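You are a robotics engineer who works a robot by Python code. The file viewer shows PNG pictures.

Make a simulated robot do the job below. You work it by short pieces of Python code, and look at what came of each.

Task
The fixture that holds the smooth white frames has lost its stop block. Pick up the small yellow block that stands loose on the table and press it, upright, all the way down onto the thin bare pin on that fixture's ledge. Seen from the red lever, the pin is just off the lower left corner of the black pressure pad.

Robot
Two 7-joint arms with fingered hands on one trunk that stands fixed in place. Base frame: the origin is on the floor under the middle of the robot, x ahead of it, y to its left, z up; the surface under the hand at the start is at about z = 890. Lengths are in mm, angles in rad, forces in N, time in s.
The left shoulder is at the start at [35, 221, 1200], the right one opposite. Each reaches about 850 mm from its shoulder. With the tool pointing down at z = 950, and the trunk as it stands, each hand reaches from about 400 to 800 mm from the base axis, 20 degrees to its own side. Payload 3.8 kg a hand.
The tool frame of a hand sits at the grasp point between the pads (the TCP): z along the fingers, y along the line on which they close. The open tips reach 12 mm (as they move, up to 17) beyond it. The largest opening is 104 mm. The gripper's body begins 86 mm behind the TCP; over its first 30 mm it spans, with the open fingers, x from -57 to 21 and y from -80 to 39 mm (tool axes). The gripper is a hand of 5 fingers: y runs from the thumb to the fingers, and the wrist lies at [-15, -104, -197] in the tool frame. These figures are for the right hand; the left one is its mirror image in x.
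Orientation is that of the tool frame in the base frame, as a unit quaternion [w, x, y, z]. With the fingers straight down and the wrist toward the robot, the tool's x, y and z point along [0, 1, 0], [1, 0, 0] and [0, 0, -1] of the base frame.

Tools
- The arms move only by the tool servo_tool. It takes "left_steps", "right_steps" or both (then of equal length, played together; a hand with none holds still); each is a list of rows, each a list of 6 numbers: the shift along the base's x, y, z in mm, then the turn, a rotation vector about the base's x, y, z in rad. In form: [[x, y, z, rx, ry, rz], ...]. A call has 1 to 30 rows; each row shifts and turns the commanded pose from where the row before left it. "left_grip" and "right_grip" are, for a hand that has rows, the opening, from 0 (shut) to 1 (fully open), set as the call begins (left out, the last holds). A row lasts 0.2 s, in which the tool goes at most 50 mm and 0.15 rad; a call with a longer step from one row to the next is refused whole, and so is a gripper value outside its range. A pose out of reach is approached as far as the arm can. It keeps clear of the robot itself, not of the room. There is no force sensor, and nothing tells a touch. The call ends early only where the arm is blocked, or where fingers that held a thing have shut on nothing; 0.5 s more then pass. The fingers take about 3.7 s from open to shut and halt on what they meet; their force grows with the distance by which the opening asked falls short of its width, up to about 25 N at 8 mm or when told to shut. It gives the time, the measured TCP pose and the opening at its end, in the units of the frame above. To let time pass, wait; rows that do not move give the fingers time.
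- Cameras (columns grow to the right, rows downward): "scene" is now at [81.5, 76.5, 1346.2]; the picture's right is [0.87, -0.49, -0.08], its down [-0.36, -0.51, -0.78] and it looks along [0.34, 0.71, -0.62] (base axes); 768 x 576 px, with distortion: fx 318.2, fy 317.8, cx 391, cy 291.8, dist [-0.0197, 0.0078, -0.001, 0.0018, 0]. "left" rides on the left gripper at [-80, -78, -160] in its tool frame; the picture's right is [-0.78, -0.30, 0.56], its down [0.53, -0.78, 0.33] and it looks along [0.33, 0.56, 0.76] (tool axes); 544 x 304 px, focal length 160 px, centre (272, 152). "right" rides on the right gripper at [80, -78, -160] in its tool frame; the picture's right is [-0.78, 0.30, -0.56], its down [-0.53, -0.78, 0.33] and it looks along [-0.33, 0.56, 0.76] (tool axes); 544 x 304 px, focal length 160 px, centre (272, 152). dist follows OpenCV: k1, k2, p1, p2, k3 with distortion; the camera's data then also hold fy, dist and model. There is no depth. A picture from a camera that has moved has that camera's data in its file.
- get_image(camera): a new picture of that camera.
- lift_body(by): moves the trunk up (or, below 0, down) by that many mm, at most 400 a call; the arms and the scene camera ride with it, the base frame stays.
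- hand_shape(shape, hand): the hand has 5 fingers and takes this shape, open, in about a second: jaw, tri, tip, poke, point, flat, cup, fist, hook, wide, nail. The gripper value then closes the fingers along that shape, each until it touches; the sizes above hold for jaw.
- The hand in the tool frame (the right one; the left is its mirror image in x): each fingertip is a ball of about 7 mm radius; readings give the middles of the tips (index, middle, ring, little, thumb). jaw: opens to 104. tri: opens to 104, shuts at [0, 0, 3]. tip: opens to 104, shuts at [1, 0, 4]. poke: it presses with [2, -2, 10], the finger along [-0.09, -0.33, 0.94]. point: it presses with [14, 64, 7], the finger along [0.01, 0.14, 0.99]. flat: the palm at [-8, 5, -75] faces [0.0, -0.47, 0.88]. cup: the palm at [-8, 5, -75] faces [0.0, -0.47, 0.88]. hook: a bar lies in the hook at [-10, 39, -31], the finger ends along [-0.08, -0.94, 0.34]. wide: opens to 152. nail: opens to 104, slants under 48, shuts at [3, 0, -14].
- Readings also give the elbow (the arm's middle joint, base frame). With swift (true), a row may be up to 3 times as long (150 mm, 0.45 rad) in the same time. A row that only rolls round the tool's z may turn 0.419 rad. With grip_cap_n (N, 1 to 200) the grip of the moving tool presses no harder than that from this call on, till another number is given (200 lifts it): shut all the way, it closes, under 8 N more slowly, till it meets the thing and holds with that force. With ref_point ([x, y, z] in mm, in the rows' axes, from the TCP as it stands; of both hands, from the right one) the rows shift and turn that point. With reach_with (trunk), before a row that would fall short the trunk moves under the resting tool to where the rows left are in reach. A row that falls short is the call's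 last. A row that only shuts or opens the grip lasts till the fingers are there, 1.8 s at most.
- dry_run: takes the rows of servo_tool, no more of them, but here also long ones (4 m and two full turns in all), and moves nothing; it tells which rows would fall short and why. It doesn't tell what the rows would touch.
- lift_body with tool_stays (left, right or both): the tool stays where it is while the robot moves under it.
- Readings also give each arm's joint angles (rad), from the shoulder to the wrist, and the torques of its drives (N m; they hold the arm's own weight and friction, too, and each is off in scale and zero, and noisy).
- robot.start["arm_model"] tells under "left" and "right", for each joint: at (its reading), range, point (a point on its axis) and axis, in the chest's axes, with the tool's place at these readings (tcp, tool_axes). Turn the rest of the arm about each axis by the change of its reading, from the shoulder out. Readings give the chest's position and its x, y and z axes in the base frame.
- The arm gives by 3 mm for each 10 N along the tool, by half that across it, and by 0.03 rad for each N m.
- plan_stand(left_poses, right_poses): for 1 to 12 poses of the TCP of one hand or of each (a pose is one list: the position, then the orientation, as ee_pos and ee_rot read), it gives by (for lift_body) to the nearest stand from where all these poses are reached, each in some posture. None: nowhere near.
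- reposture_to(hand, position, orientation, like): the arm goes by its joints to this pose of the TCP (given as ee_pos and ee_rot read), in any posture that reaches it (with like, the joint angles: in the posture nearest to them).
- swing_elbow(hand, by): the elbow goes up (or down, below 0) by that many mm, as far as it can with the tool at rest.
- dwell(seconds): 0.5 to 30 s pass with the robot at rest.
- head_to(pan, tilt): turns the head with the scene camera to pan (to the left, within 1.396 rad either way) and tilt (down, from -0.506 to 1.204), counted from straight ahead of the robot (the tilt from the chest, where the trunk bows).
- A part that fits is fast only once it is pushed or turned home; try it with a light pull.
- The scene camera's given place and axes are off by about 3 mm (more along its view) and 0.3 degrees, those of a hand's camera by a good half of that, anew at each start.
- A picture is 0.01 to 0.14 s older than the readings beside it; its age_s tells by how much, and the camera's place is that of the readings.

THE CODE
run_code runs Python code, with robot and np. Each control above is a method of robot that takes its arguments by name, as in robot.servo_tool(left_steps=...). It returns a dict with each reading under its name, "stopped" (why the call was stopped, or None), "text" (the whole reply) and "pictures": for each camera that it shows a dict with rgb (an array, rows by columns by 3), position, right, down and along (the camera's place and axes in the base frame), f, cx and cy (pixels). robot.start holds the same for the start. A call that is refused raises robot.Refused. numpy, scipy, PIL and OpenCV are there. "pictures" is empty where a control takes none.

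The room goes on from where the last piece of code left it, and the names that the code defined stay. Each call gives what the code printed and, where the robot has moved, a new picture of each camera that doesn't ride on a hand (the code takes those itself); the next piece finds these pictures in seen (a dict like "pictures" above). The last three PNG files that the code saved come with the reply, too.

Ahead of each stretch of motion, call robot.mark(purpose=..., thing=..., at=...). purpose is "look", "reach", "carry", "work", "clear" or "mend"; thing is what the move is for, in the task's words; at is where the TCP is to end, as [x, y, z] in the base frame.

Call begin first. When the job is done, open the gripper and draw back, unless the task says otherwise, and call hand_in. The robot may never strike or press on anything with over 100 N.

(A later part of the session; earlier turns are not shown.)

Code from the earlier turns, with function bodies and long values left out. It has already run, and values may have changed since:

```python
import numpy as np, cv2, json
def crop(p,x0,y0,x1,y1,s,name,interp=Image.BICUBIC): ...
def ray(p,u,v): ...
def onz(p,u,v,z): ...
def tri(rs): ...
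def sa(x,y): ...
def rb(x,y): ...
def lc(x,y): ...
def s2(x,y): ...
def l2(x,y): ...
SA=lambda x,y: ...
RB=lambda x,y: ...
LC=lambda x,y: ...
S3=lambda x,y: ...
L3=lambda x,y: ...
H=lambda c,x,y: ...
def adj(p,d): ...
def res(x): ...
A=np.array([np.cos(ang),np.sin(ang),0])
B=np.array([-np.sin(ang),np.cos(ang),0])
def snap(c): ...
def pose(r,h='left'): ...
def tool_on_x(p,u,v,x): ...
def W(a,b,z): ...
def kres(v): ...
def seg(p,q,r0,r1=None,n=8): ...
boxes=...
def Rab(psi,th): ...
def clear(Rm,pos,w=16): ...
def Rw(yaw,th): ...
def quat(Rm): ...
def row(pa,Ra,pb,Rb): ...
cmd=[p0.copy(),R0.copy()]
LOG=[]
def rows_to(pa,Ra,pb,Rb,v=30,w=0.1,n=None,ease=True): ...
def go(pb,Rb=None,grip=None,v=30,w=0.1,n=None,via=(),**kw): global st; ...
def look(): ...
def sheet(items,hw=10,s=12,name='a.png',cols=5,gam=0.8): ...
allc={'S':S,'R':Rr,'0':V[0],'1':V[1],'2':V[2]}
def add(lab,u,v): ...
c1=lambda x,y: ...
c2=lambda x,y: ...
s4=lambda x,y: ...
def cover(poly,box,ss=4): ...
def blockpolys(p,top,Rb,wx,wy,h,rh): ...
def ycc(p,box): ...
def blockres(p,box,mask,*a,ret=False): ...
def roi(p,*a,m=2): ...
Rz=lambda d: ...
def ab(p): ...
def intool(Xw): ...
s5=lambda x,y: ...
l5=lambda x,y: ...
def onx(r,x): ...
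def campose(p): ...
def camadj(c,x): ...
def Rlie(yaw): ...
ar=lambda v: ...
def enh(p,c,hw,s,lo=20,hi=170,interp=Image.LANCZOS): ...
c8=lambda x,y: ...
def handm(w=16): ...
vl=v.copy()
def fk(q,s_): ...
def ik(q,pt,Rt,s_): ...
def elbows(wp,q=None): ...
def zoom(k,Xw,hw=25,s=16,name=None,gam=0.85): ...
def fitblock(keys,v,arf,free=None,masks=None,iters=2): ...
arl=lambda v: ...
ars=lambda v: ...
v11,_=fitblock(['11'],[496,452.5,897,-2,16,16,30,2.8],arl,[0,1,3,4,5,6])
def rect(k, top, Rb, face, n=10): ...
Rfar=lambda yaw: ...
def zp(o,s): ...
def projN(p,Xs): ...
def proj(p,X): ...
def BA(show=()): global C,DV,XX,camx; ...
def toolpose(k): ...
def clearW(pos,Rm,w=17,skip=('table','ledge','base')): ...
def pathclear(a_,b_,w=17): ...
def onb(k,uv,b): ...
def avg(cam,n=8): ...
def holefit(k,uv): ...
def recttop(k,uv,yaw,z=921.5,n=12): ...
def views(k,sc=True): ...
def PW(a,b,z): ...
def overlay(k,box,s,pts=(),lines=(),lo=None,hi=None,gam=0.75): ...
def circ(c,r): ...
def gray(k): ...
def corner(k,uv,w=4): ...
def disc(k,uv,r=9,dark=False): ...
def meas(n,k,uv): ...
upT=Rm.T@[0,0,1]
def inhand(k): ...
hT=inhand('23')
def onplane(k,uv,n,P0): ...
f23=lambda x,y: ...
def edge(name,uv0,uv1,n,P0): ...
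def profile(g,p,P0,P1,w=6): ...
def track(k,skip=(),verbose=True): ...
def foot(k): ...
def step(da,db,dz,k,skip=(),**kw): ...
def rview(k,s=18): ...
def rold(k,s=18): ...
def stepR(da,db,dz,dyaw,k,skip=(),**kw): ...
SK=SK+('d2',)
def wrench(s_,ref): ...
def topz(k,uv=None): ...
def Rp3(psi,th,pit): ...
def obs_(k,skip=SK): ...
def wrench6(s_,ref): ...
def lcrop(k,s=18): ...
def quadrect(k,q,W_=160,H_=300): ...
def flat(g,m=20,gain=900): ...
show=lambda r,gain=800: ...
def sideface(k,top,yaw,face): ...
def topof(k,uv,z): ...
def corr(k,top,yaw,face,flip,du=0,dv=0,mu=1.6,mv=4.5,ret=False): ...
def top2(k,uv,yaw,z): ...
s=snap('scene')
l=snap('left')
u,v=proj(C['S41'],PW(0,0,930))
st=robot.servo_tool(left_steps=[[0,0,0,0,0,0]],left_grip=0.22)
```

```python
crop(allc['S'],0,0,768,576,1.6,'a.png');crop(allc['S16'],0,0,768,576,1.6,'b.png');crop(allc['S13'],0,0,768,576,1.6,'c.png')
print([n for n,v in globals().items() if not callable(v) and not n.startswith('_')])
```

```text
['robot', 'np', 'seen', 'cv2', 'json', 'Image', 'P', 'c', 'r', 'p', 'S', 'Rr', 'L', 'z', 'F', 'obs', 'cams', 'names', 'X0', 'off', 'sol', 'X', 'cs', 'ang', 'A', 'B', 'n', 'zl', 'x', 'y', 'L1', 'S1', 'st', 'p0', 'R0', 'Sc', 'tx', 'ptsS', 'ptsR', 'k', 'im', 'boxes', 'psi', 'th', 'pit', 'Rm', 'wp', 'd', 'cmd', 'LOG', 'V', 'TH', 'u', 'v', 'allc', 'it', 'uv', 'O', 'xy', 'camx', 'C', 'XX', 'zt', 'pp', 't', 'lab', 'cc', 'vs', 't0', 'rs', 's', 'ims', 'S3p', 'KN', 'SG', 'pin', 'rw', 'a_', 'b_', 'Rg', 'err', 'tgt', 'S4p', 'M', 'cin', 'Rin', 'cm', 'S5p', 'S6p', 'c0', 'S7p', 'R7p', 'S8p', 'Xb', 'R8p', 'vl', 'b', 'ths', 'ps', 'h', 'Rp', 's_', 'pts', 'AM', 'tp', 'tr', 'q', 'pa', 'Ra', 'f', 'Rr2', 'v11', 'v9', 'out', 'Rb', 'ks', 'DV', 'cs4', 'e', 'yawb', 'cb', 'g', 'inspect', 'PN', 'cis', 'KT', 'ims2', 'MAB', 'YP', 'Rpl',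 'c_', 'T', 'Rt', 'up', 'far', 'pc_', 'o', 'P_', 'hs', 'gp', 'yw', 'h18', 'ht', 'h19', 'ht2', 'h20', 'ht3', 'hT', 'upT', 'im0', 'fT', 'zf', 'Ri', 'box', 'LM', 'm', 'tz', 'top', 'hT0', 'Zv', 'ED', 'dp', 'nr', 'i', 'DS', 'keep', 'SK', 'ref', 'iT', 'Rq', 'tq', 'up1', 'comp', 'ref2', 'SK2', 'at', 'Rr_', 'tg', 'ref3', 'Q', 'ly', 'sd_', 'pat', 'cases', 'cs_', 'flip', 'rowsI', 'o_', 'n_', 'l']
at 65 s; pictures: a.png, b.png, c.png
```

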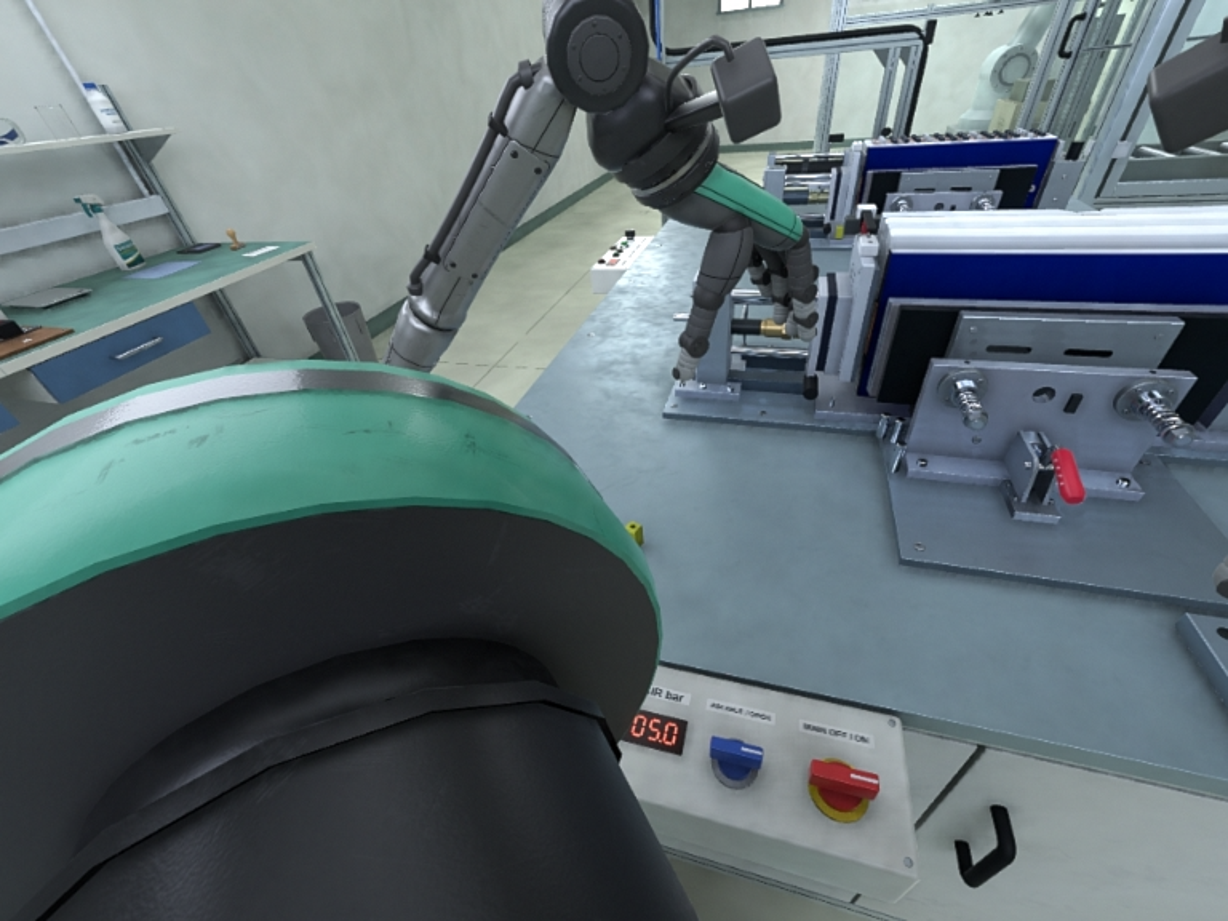

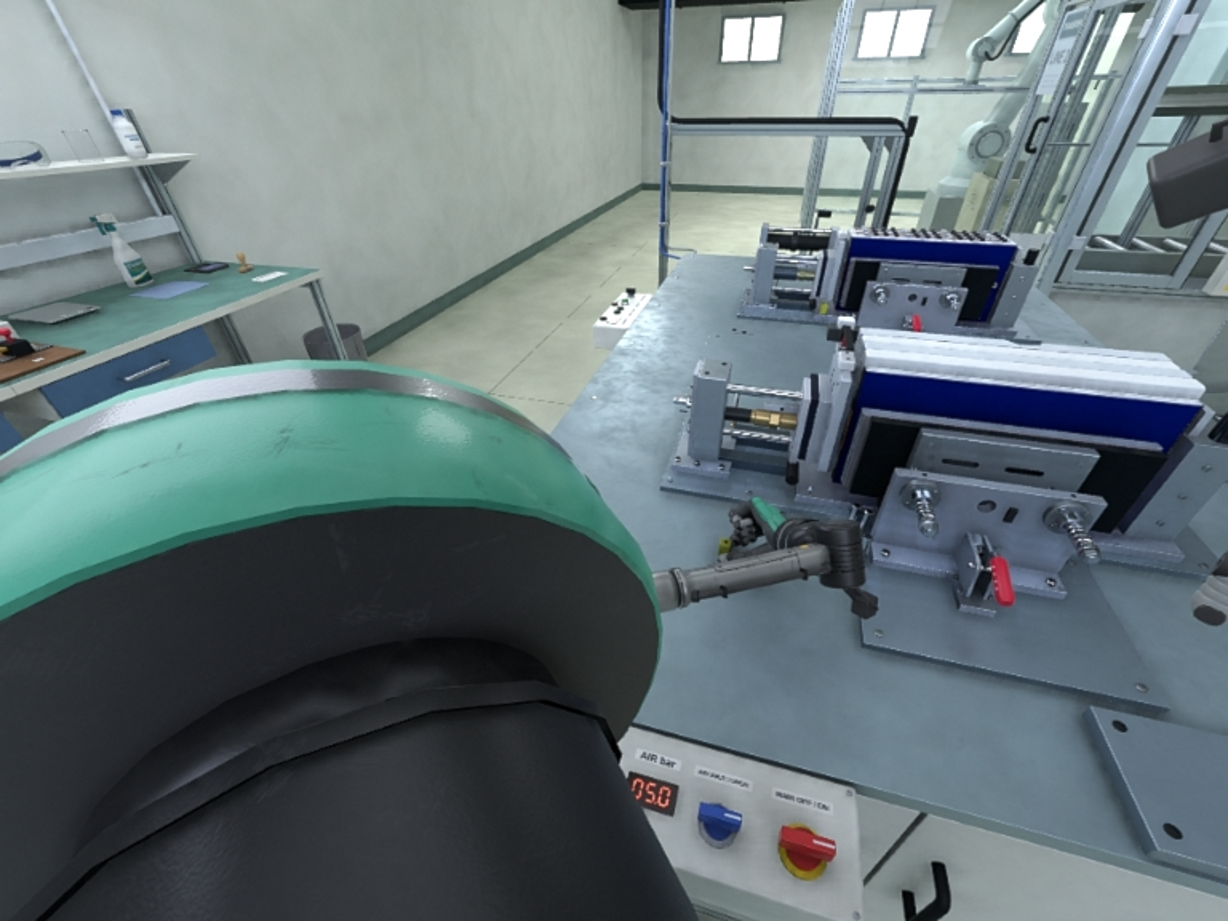

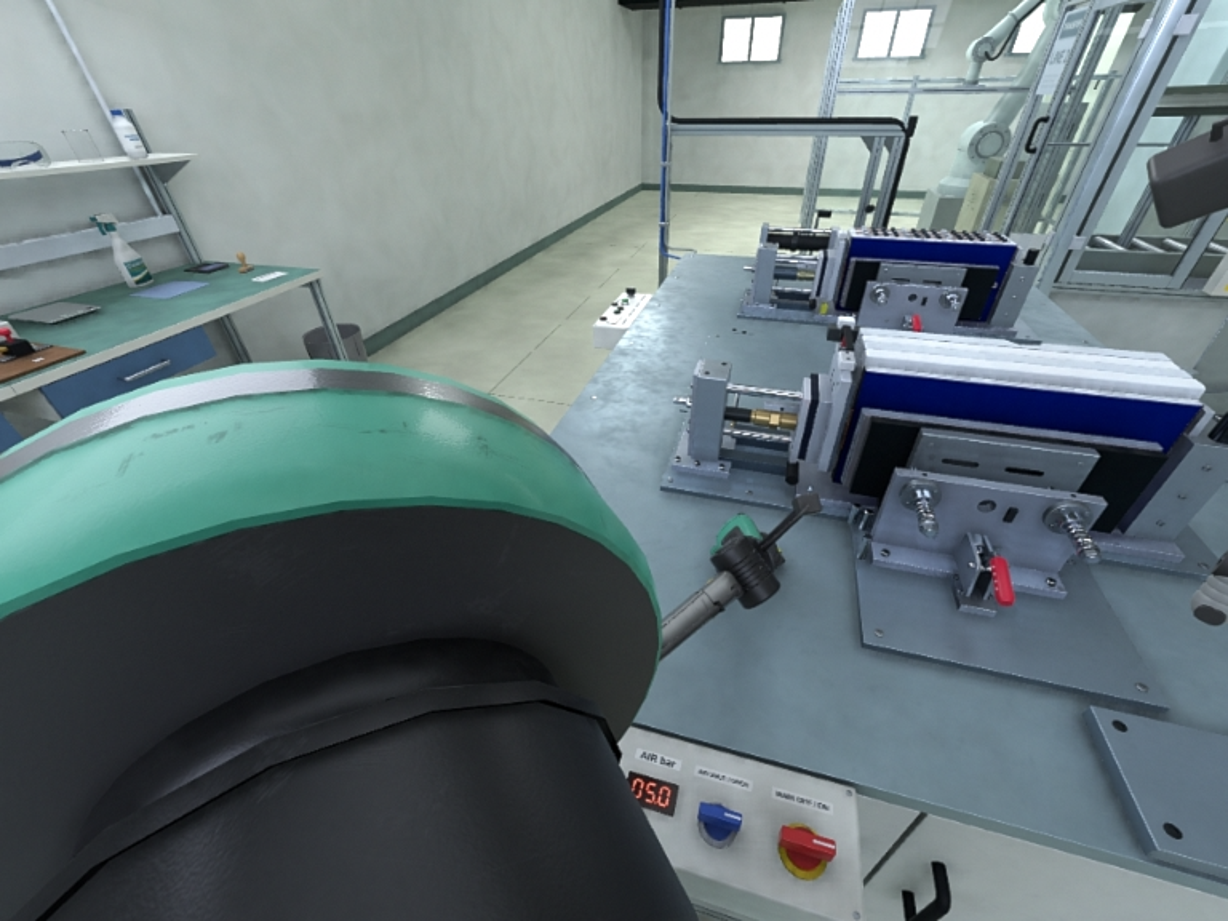

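```python
print(boxes)
for i in (6,7,8,9,12,14,15,17,19,21): print(i,LOG[i]['left_joint angles'],'elbow',ab(np.array(LOG[i]['left_elbow'])).round(),'tcp',ab(np.array(LOG[i]['left_ee_pos'])).round())
print('table edge', [ab(onz(C['S16'],u/1.6,v/1.6,891)).round() for u,v in ((640,728),(850,788),(1200,885))])
for (px,py,Y) in ((440,485,40),(440,485,55),(430,510,55),(420,520,65),(440,540,55)):
    print('---',px,py,Y,ab(np.array([px,py,900])).round())
    P0=np.array([px,py,903.])
    wp=[(cmd[0]+[0,0,20],cmd[1]),(cmd[0]+[0,0,20]-50*B,cmd[1]),(P0+[20,10,55],Rw(Y+5,0)),(P0+[0,0,20],Rw(Y,-47)),(P0,Rw(Y,-47)),(P0+[0,0,6],Rw(Y,0)),(P0,Rw(Y,44)),(P0+[0,0,20],Rw(Y,0)),(P0+[0,0,5],Rw(Y,-46)),(P0+[0,0,13],Rw(Y,18)),(cmd[0]+[0,0,20]-50*B,cmd[1])]
    elbows(wp)
    print([pathclear(wp[i],wp[i+1]) for i in range(len(wp)-1)])
    print('cam at -47',ab(P0+Rw(Y,-47)@np.array([-83,-83,-167])).round())
```

```text
[-299. -606. 1035.] tcp [ -72. -160.  928.]
12 [-0.058, 0.218, 0.208, 1.689, -0.384, -0.901, 1.775] elbow [-284. -588. 1034.] tcp [ -54. -145.  902.]
14 [0.356, 0.585, -0.384, 1.433, -0.337, -1.688, 0.579] elbow [-271. -460. 1090.] tcp [-119. -160.  926.]
15 [0.349, 0.564, -0.396, 1.37, -0.351, -1.634, 0.614] elbow [-266. -465. 1089.] tcp [-120. -159.  903.]
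17 [-0.201, 0.576, 0.38, 1.738, 0.552, -1.0, 0.599] elbow [-379. -542. 1082.] tcp [-125. -161.  918.]
19 [-0.188, 0.567, 0.377, 1.73, 0.525, -1.0, 0.62] elbow [-375. -541. 1079.] tcp [-127. -158.  916.]
21 [0.693, 0.309, 0.023, 1.037, -0.387, -1.372, 1.543] elbow [-165. -444. 1122.] tcp [ -1. -47. 967.]
table edge [array([-187., -447.,  891.]), array([  36., -453.,  891.]), array([ 328., -456.,  891.])]
--- 440 485 40 [-121. -159.  900.]
0 [ 0.64  0.32  0.06  1.12 -0.35 -1.35  1.44] elbow [-173. -449. 1111.] min z 1111 wrist [   9. -177. 1150.]
1 [ 0.08  0.58  0.21  1.73  0.17 -1.37  0.67] elbow [-326. -496. 1079.] min z 1076 wrist [-130. -242. 1155.]
2 [ 0.35  0.58 -0.37  1.43 -0.35 -1.68  0.57] elbow [-271. -462. 1090.] min z 1081 wrist [   1. -277. 1068.]
3 [ 0.34  0.56 -0.38  1.37 -0.36 -1.64  0.61] elbow [-267. -465. 1087.] min z 1087 wrist [   1. -277. 1048.]
4 [-0.07  0.62  0.18  1.73  0.23 -1.21  0.69] elbow [-357. -514. 1081.] min z 1081 wrist [-147. -262. 1106.]
5 [-0.24  0.5   0.5   1.53  1.18 -0.74  0.23] elbow [-376. -560. 1070.] min z 1070 wrist [-279. -248. 1034.]
6 [-0.08  0.67  0.17  1.76  0.27 -1.23  0.73] elbow [-367. -505. 1091.] min z 1074 wrist [-147. -262. 1120.]
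7 [ 0.36  0.61 -0.43  1.4  -0.29 -1.65  0.64] elbow [-275. -456. 1096.] min z 1093 wrist [  -1. -277. 1056.]
8 [-0.22  0.65  0.33  1.73  0.57 -0.97  0.68] elbow [-389. -529. 1091.] min z 1091 wrist [-207. -255. 1099.]
9 [ 0.64  0.37 -0.02  1.12 -0.27 -1.36  1.49] elbow [-184. -442. 1115.] min z 1075 wrist [   9. -177. 1150.]
[(np.float64(3.5), 'mid'), (np.float64(32.8), 'knob'), (np.float64(63.7), 'spring'), (np.float64(66.4), 'spring'), (np.float64(70.2), 'spring'), (np.float64(134.0), 'knob'), (np.float64(135.2), 'knob'), (np.float64(68.9), 'spring'), (np.float64(69.2), 'spring'), (np.float64(32.8), 'knob')]
cam at -47 [  48. -261.  956.]
--- 440 485 55 [-121. -159.  900.]
0 [ 0.64  0.32  0.06  1.12 -0.35 -1.35  1.44] elbow [-173. -449. 1111.] min z 1111 wrist [   9. -177. 1150.]
1 [ 0.16  0.5   0.18  1.69 -0.02 -1.5   0.88] elbow [-298. -495. 1072.] min z 1072 wrist [-103. -243. 1155.]
2 [ 0.5   0.48 -0.36  1.19 -0.39 -1.8   0.68] elbow [-224. -451. 1098.] min z 1075 wrist [  28. -242. 1068.]
3 [ 0.5   0.46 -0.37  1.13 -0.4  -1.75  0.72] elbow [-219. -454. 1096.] min z 1096 wrist [  28. -242. 1048.]
4 [ 0.01  0.53  0.16  1.71  0.03 -1.35  0.9 ] elbow [-328. -517. 1068.] min z 1068 wrist [-120. -265. 1106.]
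5 [-0.3   0.41  0.47  1.68  0.73 -0.63  0.73] elbow [-373. -590. 1060.] min z 1058 wrist [-251. -286. 1034.]
6 [ 0.01  0.56  0.16  1.74  0.06 -1.39  0.91] elbow [-332. -511. 1072.] min z 1058 wrist [-120. -265. 1120.]
7 [ 0.5   0.49 -0.4   1.17 -0.35 -1.77  0.73] elbow [-226. -450. 1099.] min z 1075 wrist [  25. -242. 1056.]
8 [-0.16  0.51  0.32  1.79  0.26 -1.09  0.94] elbow [-360. -547. 1067.] min z 1067 wrist [-179. -274. 1099.]
9 [ 0.64  0.34  0.02  1.12 -0.31 -1.36  1.46] elbow [-179. -445. 1113.] min z 1063 wrist [   9. -177. 1150.]
[(np.float64(3.5), 'mid'), (np.float64(32.8), 'knob'), (np.float64(14.9), 'spring'), (np.float64(17.2), 'spring'), (np.float64(22.7), 'spring'), (np.float64(114.0), 'spring'), (np.float64(118.6), 'spring'), (np.float64(20.9), 'spring'), (np.float64(21.1), 'spring'), (np.float64(32.8), 'knob')]
cam at -47 [  68. -213.  956.]
--- 430 510 55 [-146. -148.  900.]
0 [ 0.64  0.32  0.06  1.12 -0.35 -1.35  1.44] elbow [-173. -449. 1111.] min z 1111 wrist [   9. -177. 1150.]
1 [ 0.13  0.54  0.23  1.68  0.02 -1.47  0.84] elbow [-310. -494. 1075.] min z 1075 wrist [-127. -232. 1155.]
2 [ 0.47  0.53 -0.33  1.22 -0.37 -1.77  0.66] elbow [-241. -449. 1099.] min z 1078 wrist [   3. -230. 1068.]
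3 [ 0.47  0.51 -0.34  1.15 -0.38 -1.72  0.7 ] elbow [-236. -452. 1097.] min z 1097 wrist [   3. -230. 1048.]
4 [-0.02  0.56  0.21  1.69  0.08 -1.32  0.87] elbow [-340. -516. 1073.] min z 1073 wrist [-144. -254. 1106.]
5 [-0.3   0.43  0.53  1.64  0.83 -0.64  0.63] elbow [-377. -586. 1063.] min z 1062 wrist [-275. -275. 1034.]
6 [-0.03  0.59  0.21  1.72  0.11 -1.35  0.88] elbow [-346. -511. 1078.] min z 1062 wrist [-144. -254. 1120.]
7 [ 0.47  0.54 -0.37  1.19 -0.32 -1.74  0.72] elbow [-243. -447. 1101.] min z 1080 wrist [   1. -231. 1056.]
8 [-0.19  0.54  0.38  1.76  0.32 -1.06  0.9 ] elbow [-371. -546. 1073.] min z 1073 wrist [-204. -263. 1099.]
9 [ 0.64  0.35  0.01  1.12 -0.3  -1.36  1.47] elbow [-180. -445. 1113.] min z 1066 wrist [   9. -177. 1150.]
[(np.float64(3.5), 'mid'), (np.float64(32.8), 'knob'), (np.float64(31.1), 'spring'), (np.float64(31.5), 'spring'), (np.float64(37.7), 'spring'), (np.float64(133.8), 'spring'), (np.float64(135.8), 'cyl'), (np.float64(36.0), 'spring'), (np.float64(36.6), 'spring'), (np.float64(32.8), 'knob')]
cam at -47 [  44. -202.  956.]
--- 420 520 65 [-160. -148.  900.]
0 [ 0.64  0.32  0.06  1.12 -0.35 -1.35  1.44] elbow [-173. -449. 1111.] min z 1111 wrist [   9. -177. 1150.]
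1 [ 0.16  0.51  0.24  1.66 -0.07 -1.55  0.96] elbow [-300. -494. 1073.] min z 1073 wrist [-124. -228. 1155.]
2 [ 0.54  0.5  -0.29  1.08 -0.39 -1.82  0.73] elbow [-223. -442. 1107.] min z 1077 wrist [   1. -203. 1068.]
3 [ 0.55  0.47 -0.3   1.   -0.39 -1.78  0.77] elbow [-216. -444. 1106.] min z 1106 wrist [   1. -203. 1048.]
4 [ 0.    0.52  0.22  1.68 -0.02 -1.4   0.99] elbow [-329. -518. 1068.] min z 1068 wrist [-140. -252. 1106.]
5 [-0.32  0.35  0.54  1.72  0.54 -0.63  0.92] elbow [-369. -607. 1055.] min z 1054 wrist [-266. -295. 1034.]
6 [ 0.    0.54  0.23  1.71  0.   -1.44  0.98] elbow [-333. -514. 1071.] min z 1054 wrist [-140. -252. 1120.]
7 [ 0.54  0.5  -0.33  1.04 -0.35 -1.79  0.78] elbow [-224. -441. 1107.] min z 1074 wrist [  -1. -204. 1056.]
8 [-0.18  0.48  0.39  1.79  0.17 -1.14  1.05] elbow [-360. -555. 1064.] min z 1064 wrist [-197. -271. 1099.]
9 [ 0.64  0.34  0.02  1.12 -0.31 -1.35  1.46] elbow [-179. -445. 1113.] min z 1061 wrist [   9. -177. 1150.]
[(np.float64(3.5), 'mid'), (np.float64(32.8), 'knob'), (np.float64(34.9), 'spring'), (np.float64(33.8), 'bolts'), (np.float64(33.8), 'bolts'), (np.float64(133.6), 'spring'), (np.float64(135.7), 'cyl'), (np.float64(36.7), 'bolts'), (np.float64(36.7), 'bolts'), (np.float64(32.8), 'knob')]
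cam at -47 [  36. -168.  956.]
--- 440 540 55 [-159. -120.  900.]
0 [ 0.64  0.32  0.06  1.12 -0.35 -1.35  1.44] elbow [-173. -449. 1111.] min z 1111 wrist [   9. -177. 1150.]
1 [ 0.18  0.57  0.24  1.57  0.05 -1.42  0.8 ] elbow [-307. -479. 1084.] min z 1084 wrist [-141. -204. 1155.]
2 [ 0.52  0.54 -0.32  1.1  -0.36 -1.68  0.65] elbow [-236. -439. 1109.] min z 1088 wrist [ -11. -202. 1068.]
3 [ 0.53  0.52 -0.33  1.04 -0.37 -1.64  0.68] elbow [-229. -441. 1107.] min z 1107 wrist [ -11. -202. 1048.]
4 [ 0.03  0.59  0.23  1.59  0.12 -1.27  0.81] elbow [-336. -501. 1080.] min z 1080 wrist [-158. -225. 1106.]
5 [-0.21  0.46  0.56  1.52  0.92 -0.66  0.51] elbow [-367. -565. 1064.] min z 1064 wrist [-289. -246. 1034.]
6 [ 0.03  0.63  0.22  1.62  0.15 -1.3   0.83] elbow [-342. -496. 1085.] min z 1065 wrist [-158. -225. 1120.]
7 [ 0.53  0.56 -0.37  1.07 -0.31 -1.65  0.7 ] elbow [-237. -437. 1111.] min z 1088 wrist [ -13. -202. 1056.]
8 [-0.13  0.58  0.39  1.65  0.38 -1.03  0.83] elbow [-366. -528. 1079.] min z 1079 wrist [-217. -235. 1099.]
9 [ 0.64  0.35  0.01  1.12 -0.3  -1.36  1.47] elbow [-180. -445. 1113.] min z 1072 wrist [   9. -177. 1150.]
[(np.float64(3.5), 'mid'), (np.float64(32.5), 'knob'), (np.float64(41.2), 'spring'), (np.float64(41.0), 'bolts'), (np.float64(41.0), 'bolts'), (np.float64(107.2), 'cyl'), (np.float64(107.2), 'cyl'), (np.float64(43.5), 'bolts'), (np.float64(43.5), 'bolts'), (np.float64(32.8), 'knob')]
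cam at -47 [  30. -174.  956.]
at 65 s; pictures: none, as the robot has not moved
```

```python
tg=cmd[0]-0.5*A-0.3*B+[0,0,-4]
robot.mark(purpose="mend",thing="yellow block: take it off the pin to turn it over",at=[float(x) for x in tg])
go(tg,n=1)
st=robot.servo_tool(left_steps=[[0,0,0,0,0,0]],left_grip=0.0,grip_cap_n=8);LOG.append(st);print(st['stopped'],st['time_s'],st['left_grip_width'],st['left_fingertips'][0],st['left_fingertips'][4])
seatcmd=cmd[0].copy()
obs_('43',SK);topz('43');print(inhand('43'),hT)
```

```text
stopped None t 65.9 pos [637.4 516.7 944.3] err [ 1.67 -1.42  1.58] roterr deg [ 0.17  0.16 -0.22] w 22.5
 tips [-0.1, 18.1, 4.1] [0.2, -18.7, 2.6] q [0.892, 0.34, 0.019, 0.627, -0.379, -1.098, 1.487] tau [14.77, 5.66, 0.98, 6.07, -0.7, 0.22, 0.12] elbow [245.7, 320.0, 1164.8] chest [-25.1, -0.6, 1318.2]
None 67.2 12.1 [-1.6, 11.7, 3.6] [-0.3, -14.0, 3.3]
grain 1.88
cam-derived pos [635.67 516.94 942.75] err [-0.06 -1.18  0.03] pinch [636.73 516.88 939.42]
track [-0.09 -0.52  0.42 -0.   -0.06  0.02] {'ledge': -2.9, 'plateback1': -0.1, 'pink1': 0.3, 'plateleft': -0.1, 'pinkleft': 0.4, 'pushv': 0.4, 'base': -0.3, 'brkv': 0.3, 'd1u': 3.4, 'd1v': 6.1}
index tip [-12.34  13.64 939.14] by reading [ -7.71   9.84 940.2 ]
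43 hole on pin axis [ -0.3   -0.49 949.5 ] at z 947.2 [ -1.23   0.07 947.2 ]
[-2.91 -0.52 -4.71] [-3.51 -0.71 -4.51]
at 67 s; pictures: scene, a.png, b.png
```

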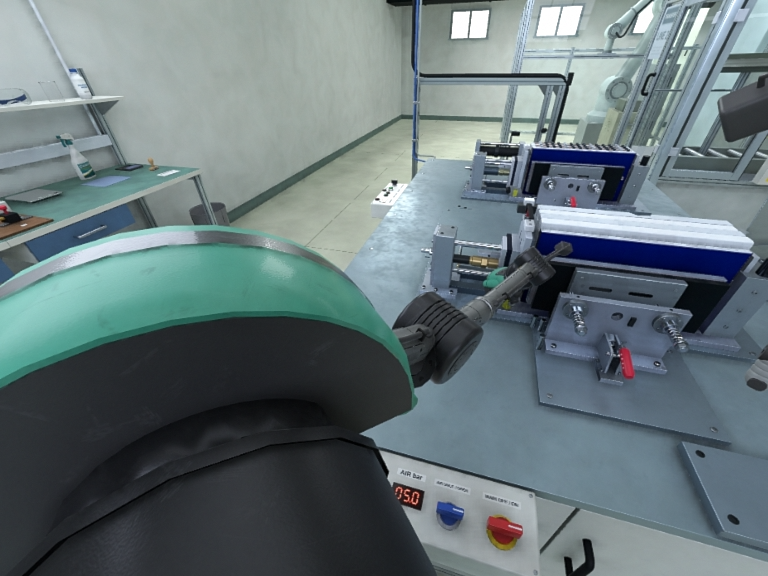

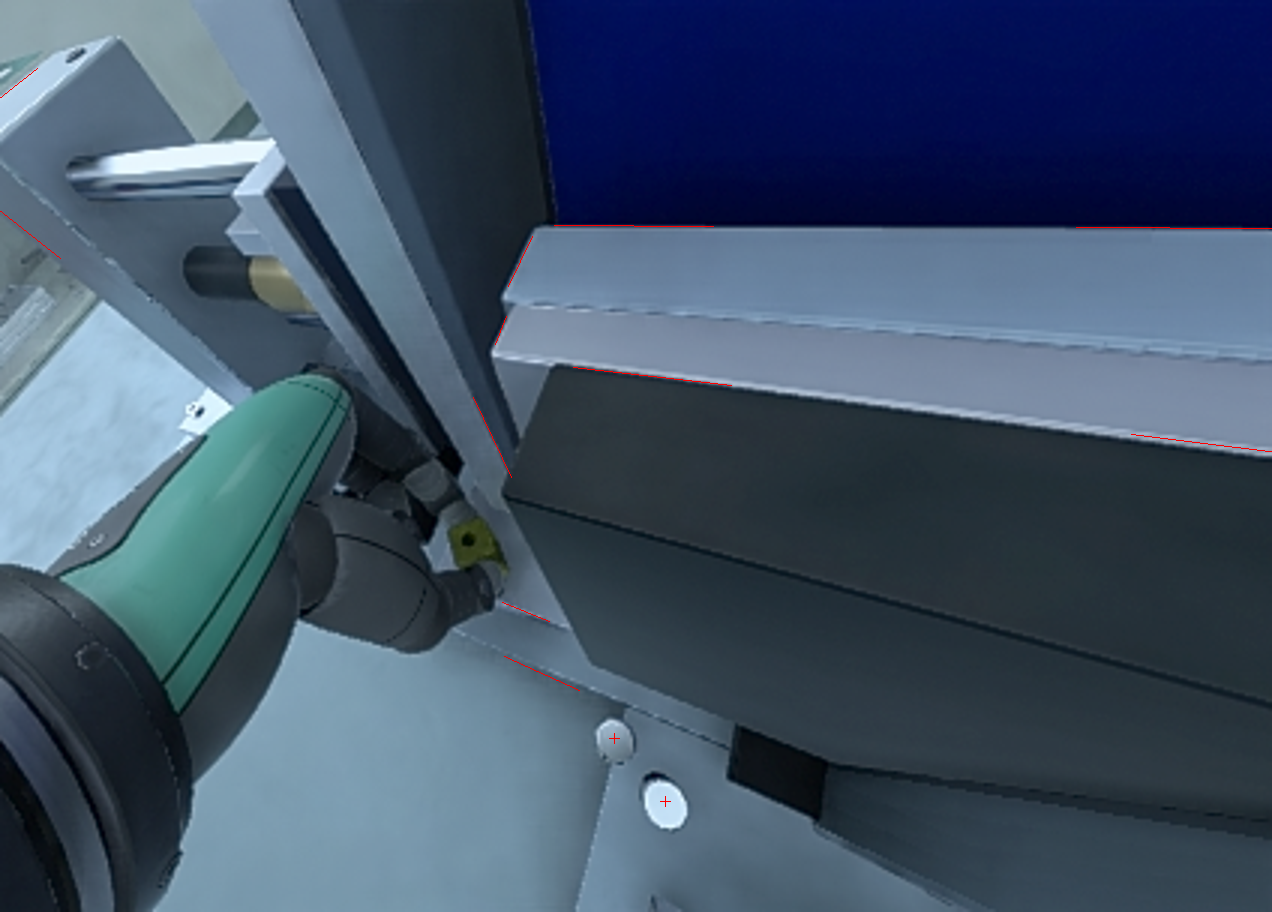

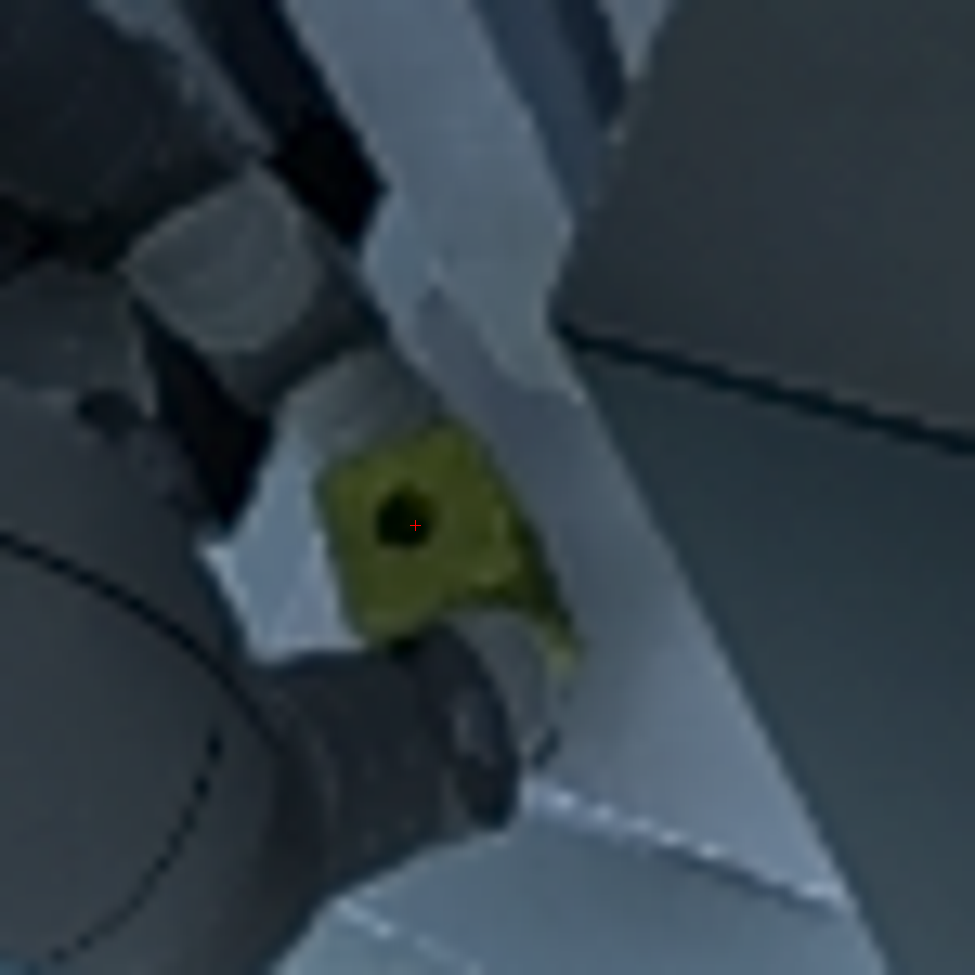

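```python
P0=np.array([440,485,903.]);Y=42
Ra_=Rw(Y,-47)
up_=cmd[0]+[0,0,22]
wp=[tuple(cmd),(up_,cmd[1]),(up_-45*B+[0,0,3],cmd[1]),(P0+[65,0,52],Rw(Y+18,-12)),(P0+[0,0,16],Ra_)]
print([pathclear(wp[i],wp[i+1]) for i in range(len(wp)-1)]);elbows(wp)
rows=rows_to(*wp[0],*wp[1],v=8,ease=False)+[[0]*6]+rows_to(*wp[1],*wp[2],n=2,ease=False)+rows_to(*wp[2],*wp[3],v=30,w=0.11,ease=False)+rows_to(*wp[3],*wp[4],v=30,w=0.11,ease=False)
print(len(rows));print(robot.dry_run(left_steps=rows)['text'][:500])
```

```text
[(np.float64(0.6), 'knob'), (np.float64(3.8), 'mid'), (np.float64(29.2), 'knob'), (np.float64(15.5), 'spring')]
0 [ 0.87  0.35  0.03  0.73 -0.36 -1.17  1.45] elbow [-151. -416. 1160.] min z 1160 wrist [   8. -128. 1148.]
1 [ 0.66  0.32  0.06  1.09 -0.34 -1.34  1.44] elbow [-172. -446. 1115.] min z 1115 wrist [   8. -173. 1151.]
2 [ 0.45  0.46 -0.03  1.38 -0.19 -1.58  0.83] elbow [-234. -456. 1094.] min z 1094 wrist [ -24. -209. 1151.]
3 [ 0.36  0.54 -0.35  1.39 -0.38 -1.68  0.58] elbow [-261. -465. 1087.] min z 1087 wrist [   5. -273. 1064.]
20
every row is in reach
left fingertips at the last pose, as now bent (base frame): [[448.0, 493.0, 916.0], [459.0, 457.0, 962.0], [454.0, 459.0, 979.0], [451.0, 460.0, 991.0], [428.0, 475.0, 918.0]]
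at 67 s; pictures: scene
```

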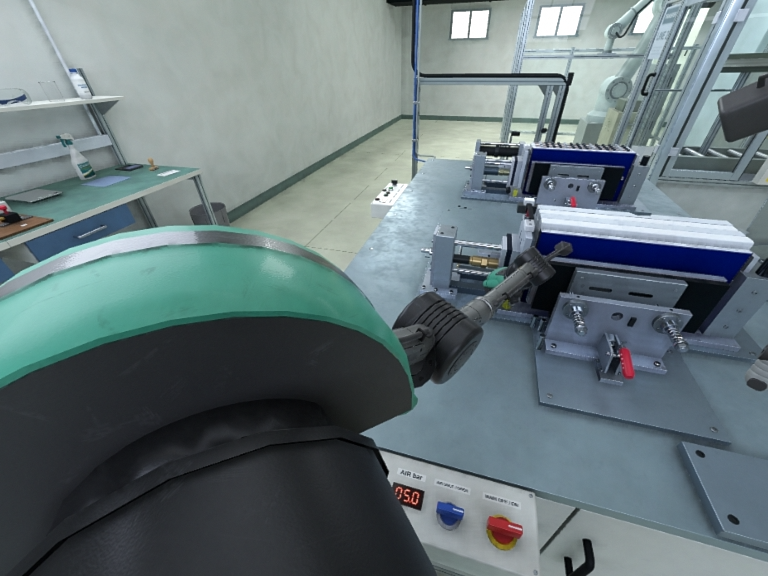

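```python
wp=[tuple(cmd),(up_,cmd[1]),(up_-45*B+[0,0,3],cmd[1]),(P0+[30,3,45],Rw(Y+10,-8)),(P0+[0,0,16],Ra_)]
pc=[pathclear(wp[i],wp[i+1]) for i in range(len(wp)-1)];print(pc)
assert pc[-1][0]>30
rows=rows_to(*wp[0],*wp[1],v=8,ease=False)+[[0]*6]+rows_to(*wp[1],*wp[2],n=2,ease=False)+rows_to(*wp[2],*wp[3],v=30,w=0.11,ease=False)+rows_to(*wp[3],*wp[4],v=30,w=0.11,ease=False)
robot.mark(purpose="mend",thing="yellow block: lay it on the table to turn it over",at=[float(x) for x in P0])
st=robot.servo_tool(left_steps=rows);LOG.append(st);cmd[0],cmd[1]=wp[-1]
print(st['stopped'],st['time_s'],st['left_ee_pos'],st['left_grip_width'],st['left_elbow'],st['left_joint angles'],st['chest position'])
views('44');print('inhand',inhand('44'))
pp,Rm=toolpose('44');cb=pp+Rm@(inhand('44')-15*upT)
zoom('44',cb,30,14,'a.png');allc['S44']['rgb']=avg('scene',4);zoom('S44',cb,25,16,'b.png');allc['R44']['rgb']=avg('right',6);zoom('R44',cb,25,16,'c.png')
```

```text
[(np.float64(0.6), 'knob'), (np.float64(3.8), 'mid'), (np.float64(29.2), 'knob'), (np.float64(47.4), 'spring')]
None 71.6 [440.8, 484.1, 919.6] 12.1 [128.4, 369.2, 1091.6] [0.377, 0.571, -0.394, 1.389, -0.339, -1.693, 0.604] [-24.9, -0.4, 1317.8]
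grain 6.88
cam-derived pos [440.88 483.03 918.68] err [ 0.88 -1.97 -0.32] pinch [439.17 484.93 916.29]
inhand [-2.96 -0.63 -4.69]
44 origin 249 154 scale 14
grain 0.62
S44 origin 428 316 scale 16
grain 2.57
R44 origin -4 91 scale 16
at 72 s; pictures: scene, a.png, b.png, c.png
```

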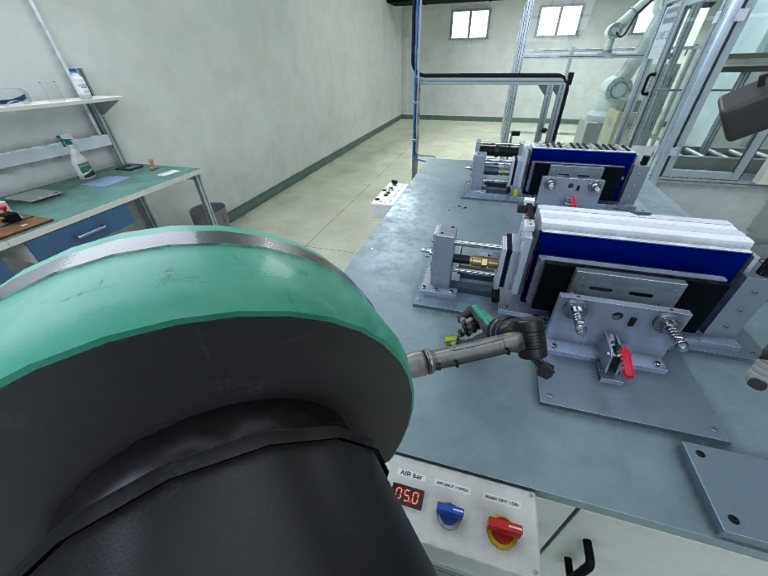

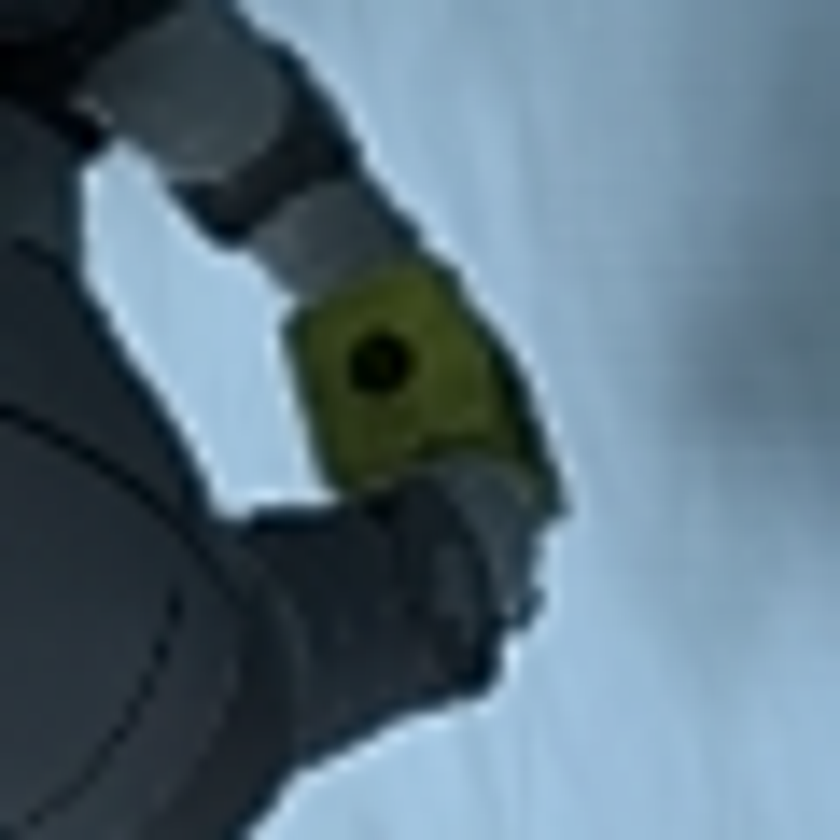

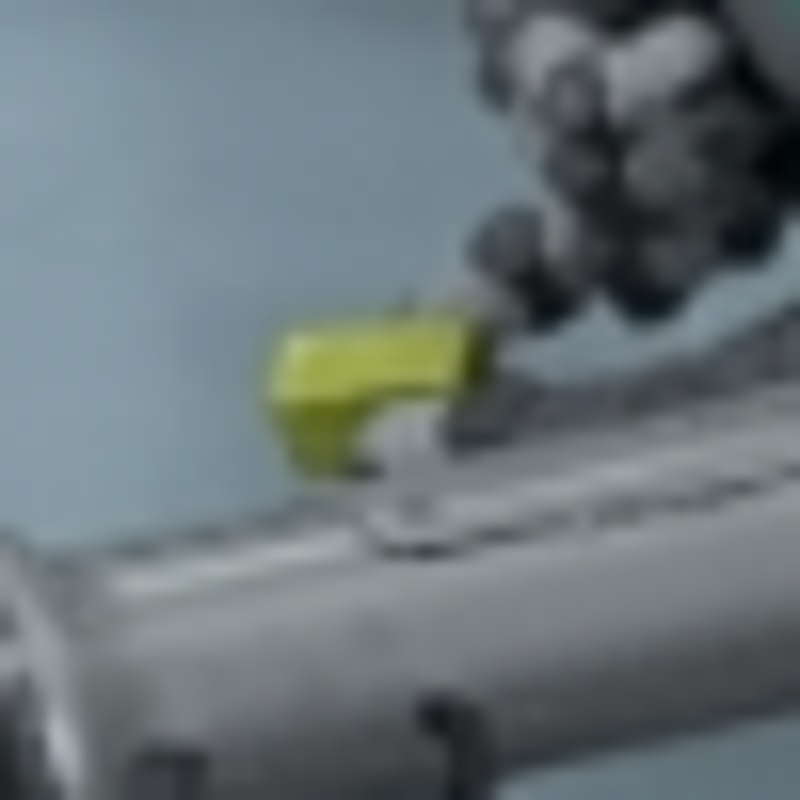

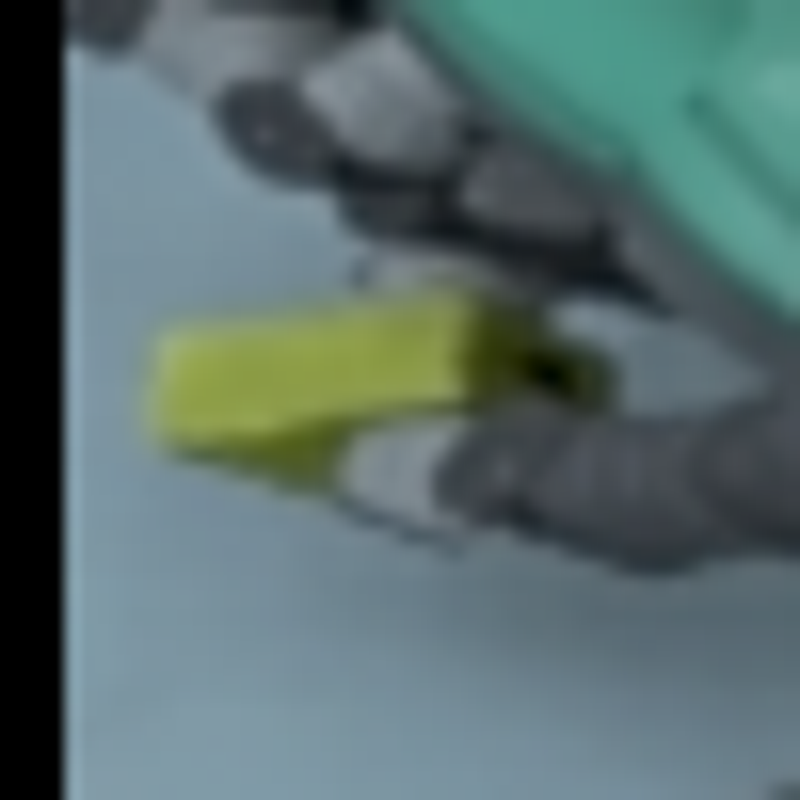

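```python
robot.mark(purpose="mend",thing="yellow block: lay it on its side",at=[440.,485.,907.])
go(P0+[0,0,4],n=3)
st=robot.servo_tool(left_steps=[[0,0,0,0,0,0]],left_grip=0.33);LOG.append(st);print(st['stopped'],st['time_s'],st['left_grip_width'])
views('45');allc['S45']['rgb']=avg('scene',4);allc['R45']['rgb']=avg('right',6)
cb=P0+[-6,6,-4]
zoom('45',cb,30,14,'a.png');zoom('S45',cb,25,16,'b.png');zoom('R45',cb,25,16,'c.png')
print(vl,v11)
```

```text
stopped None t 72.9 pos [441.5 484.1 909. ] err [ 1.5 -0.9  2. ] roterr deg [-0.39 -0.1  -0.13] w 12.1
 tips [-0.8, 13.1, 4.2] [-0.9, -14.9, 3.6] q [0.377, 0.557, -0.4, 1.358, -0.346, -1.669, 0.621] tau [9.21, 6.5, 4.55, 5.03, -0.74, -0.09, 0.16] elbow [131.5, 365.2, 1091.0] chest [-25.1, -0.3, 1317.8]
None 74.6 33.1
grain 3.04
cam-derived pos [441.17 484.8  909.28] err [ 1.17 -0.2   2.28] pinch [439.47 486.69 906.88]
grain 0.62
grain 4.72
45 origin 253 154 scale 14
S45 origin 426 320 scale 16
R45 origin -1 94 scale 16
[496.16 452.79 895.66  -2.13  14.53  16.75  30.15   3.47] [494.87 452.28 897.    -5.28  12.27  16.63  27.68   2.8 ]
at 75 s; pictures: scene, a.png, b.png, c.png
```

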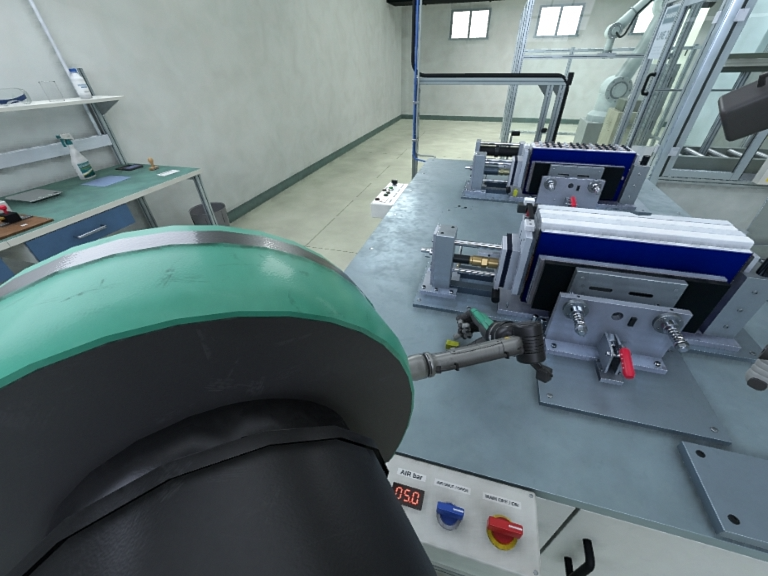

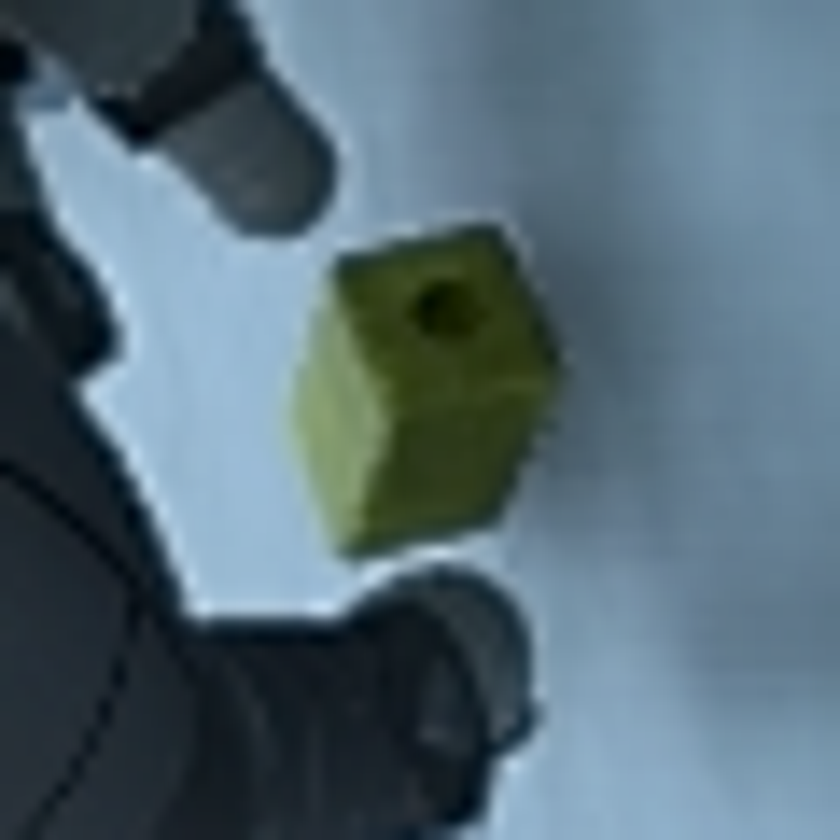

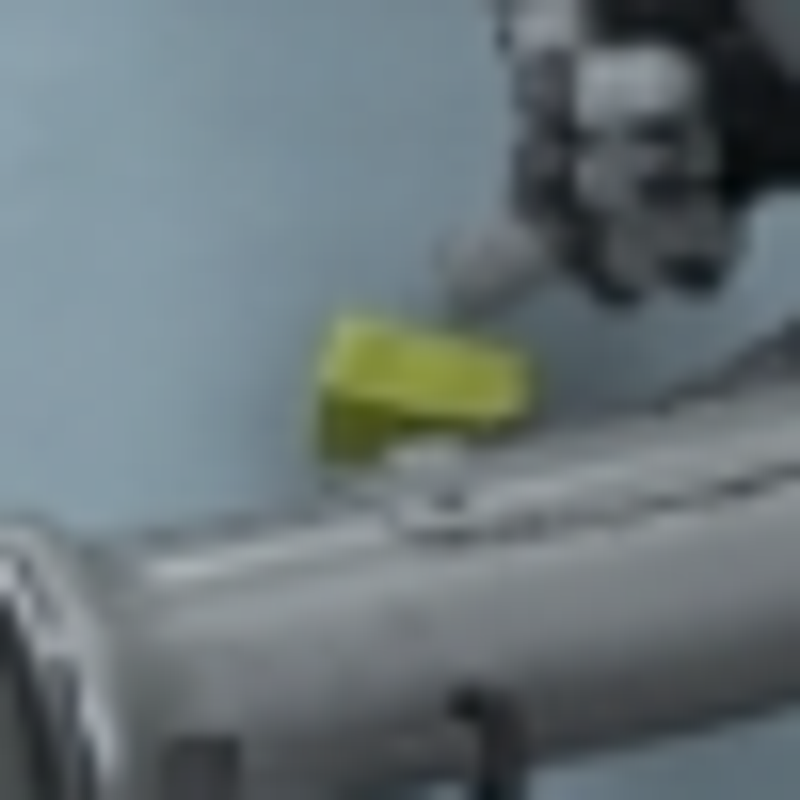

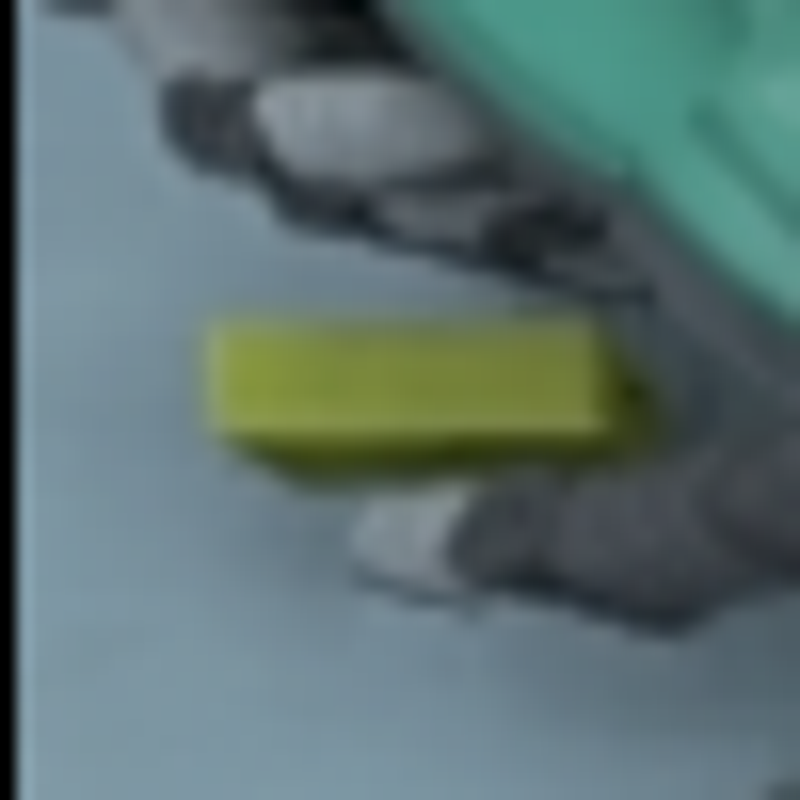

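```python
allc['45']['rgb']=avg('left',12);C['45']=camadj('45',camx);C['S45']=camadj('S45',camx);C['R45']=camadj('R45',camx)
hh=onz(C['45'],253+447/14,154+310/14,899);xd=np.array([np.cos(np.radians(-48)),np.sin(np.radians(-48)),0]);print(hh,hh-15.15*xd)
v45=np.r_[hh-15.15*xd,132,16,16,30.3,2.8]
va,_=fitblock(['45'],v45,arl,free=[0,1,3]);print(va)
vb,_=fitblock(['45'],va,arl,free=[0,1,3,4,5,6,7]);print(vb)
vc,_=fitblock(['45','S45','R45'],va,arl,free=[0,1,2,3]);print(vc)
pp,Rm=toolpose('45');print('tool',pp,pp+Rm@[0,0,3.5],np.degrees(np.arctan2(Rm[1,1],Rm[0,1])))
for k in ('13','14','16','17','18','19','20'):
    pp,Rm=toolpose(k);print(k,pp,pp+Rm@[0,0,3.5],allc[k]['st']['left_ee_pos'],allc[k]['st']['time_s'])
```

```text
grain 4.42
[446.95 479.81 899.  ] [436.81 491.07 899.  ]
[436.31 490.8  899.   131.66  16.    16.    30.3    2.8 ]
[436.77 489.78 899.   134.14  16.4   16.06  27.63   2.87]
[436.74 489.16 899.4  131.17  16.    16.    30.3    2.8 ]
tool [441.17 484.8  909.28] [439.47 486.69 906.88] 41.89583529274211
13 [498.93 448.52 901.76] [501.31 448.36 899.2 ] [498.3, 448.3, 901.5] 20.6
14 [494.42 452.24 924.42] [496.8  452.07 921.85] [495.5, 451.6, 924.9] 21.9
16 [439.36 484.61 902.36] [437.72 486.57 899.98] [440.5, 484.7, 903.4] 26.7
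17 [438.81 485.05 902.57] [437.17 487.01 900.18] [440.6, 484.8, 903.7] 29.1
18 [436.04 487.9  917.99] [436.75 487.06 914.66] [435.5, 486.3, 917.8] 31.4
19 [438.77 487.72 916.19] [439.5  486.91 912.87] [438.8, 487.2, 917.0] 32.2
20 [437.76 489.58 915.89] [438.49 488.77 912.56] [436.7, 489.8, 915.5] 33.9
at 75 s; pictures: none, as the robot has not moved
```

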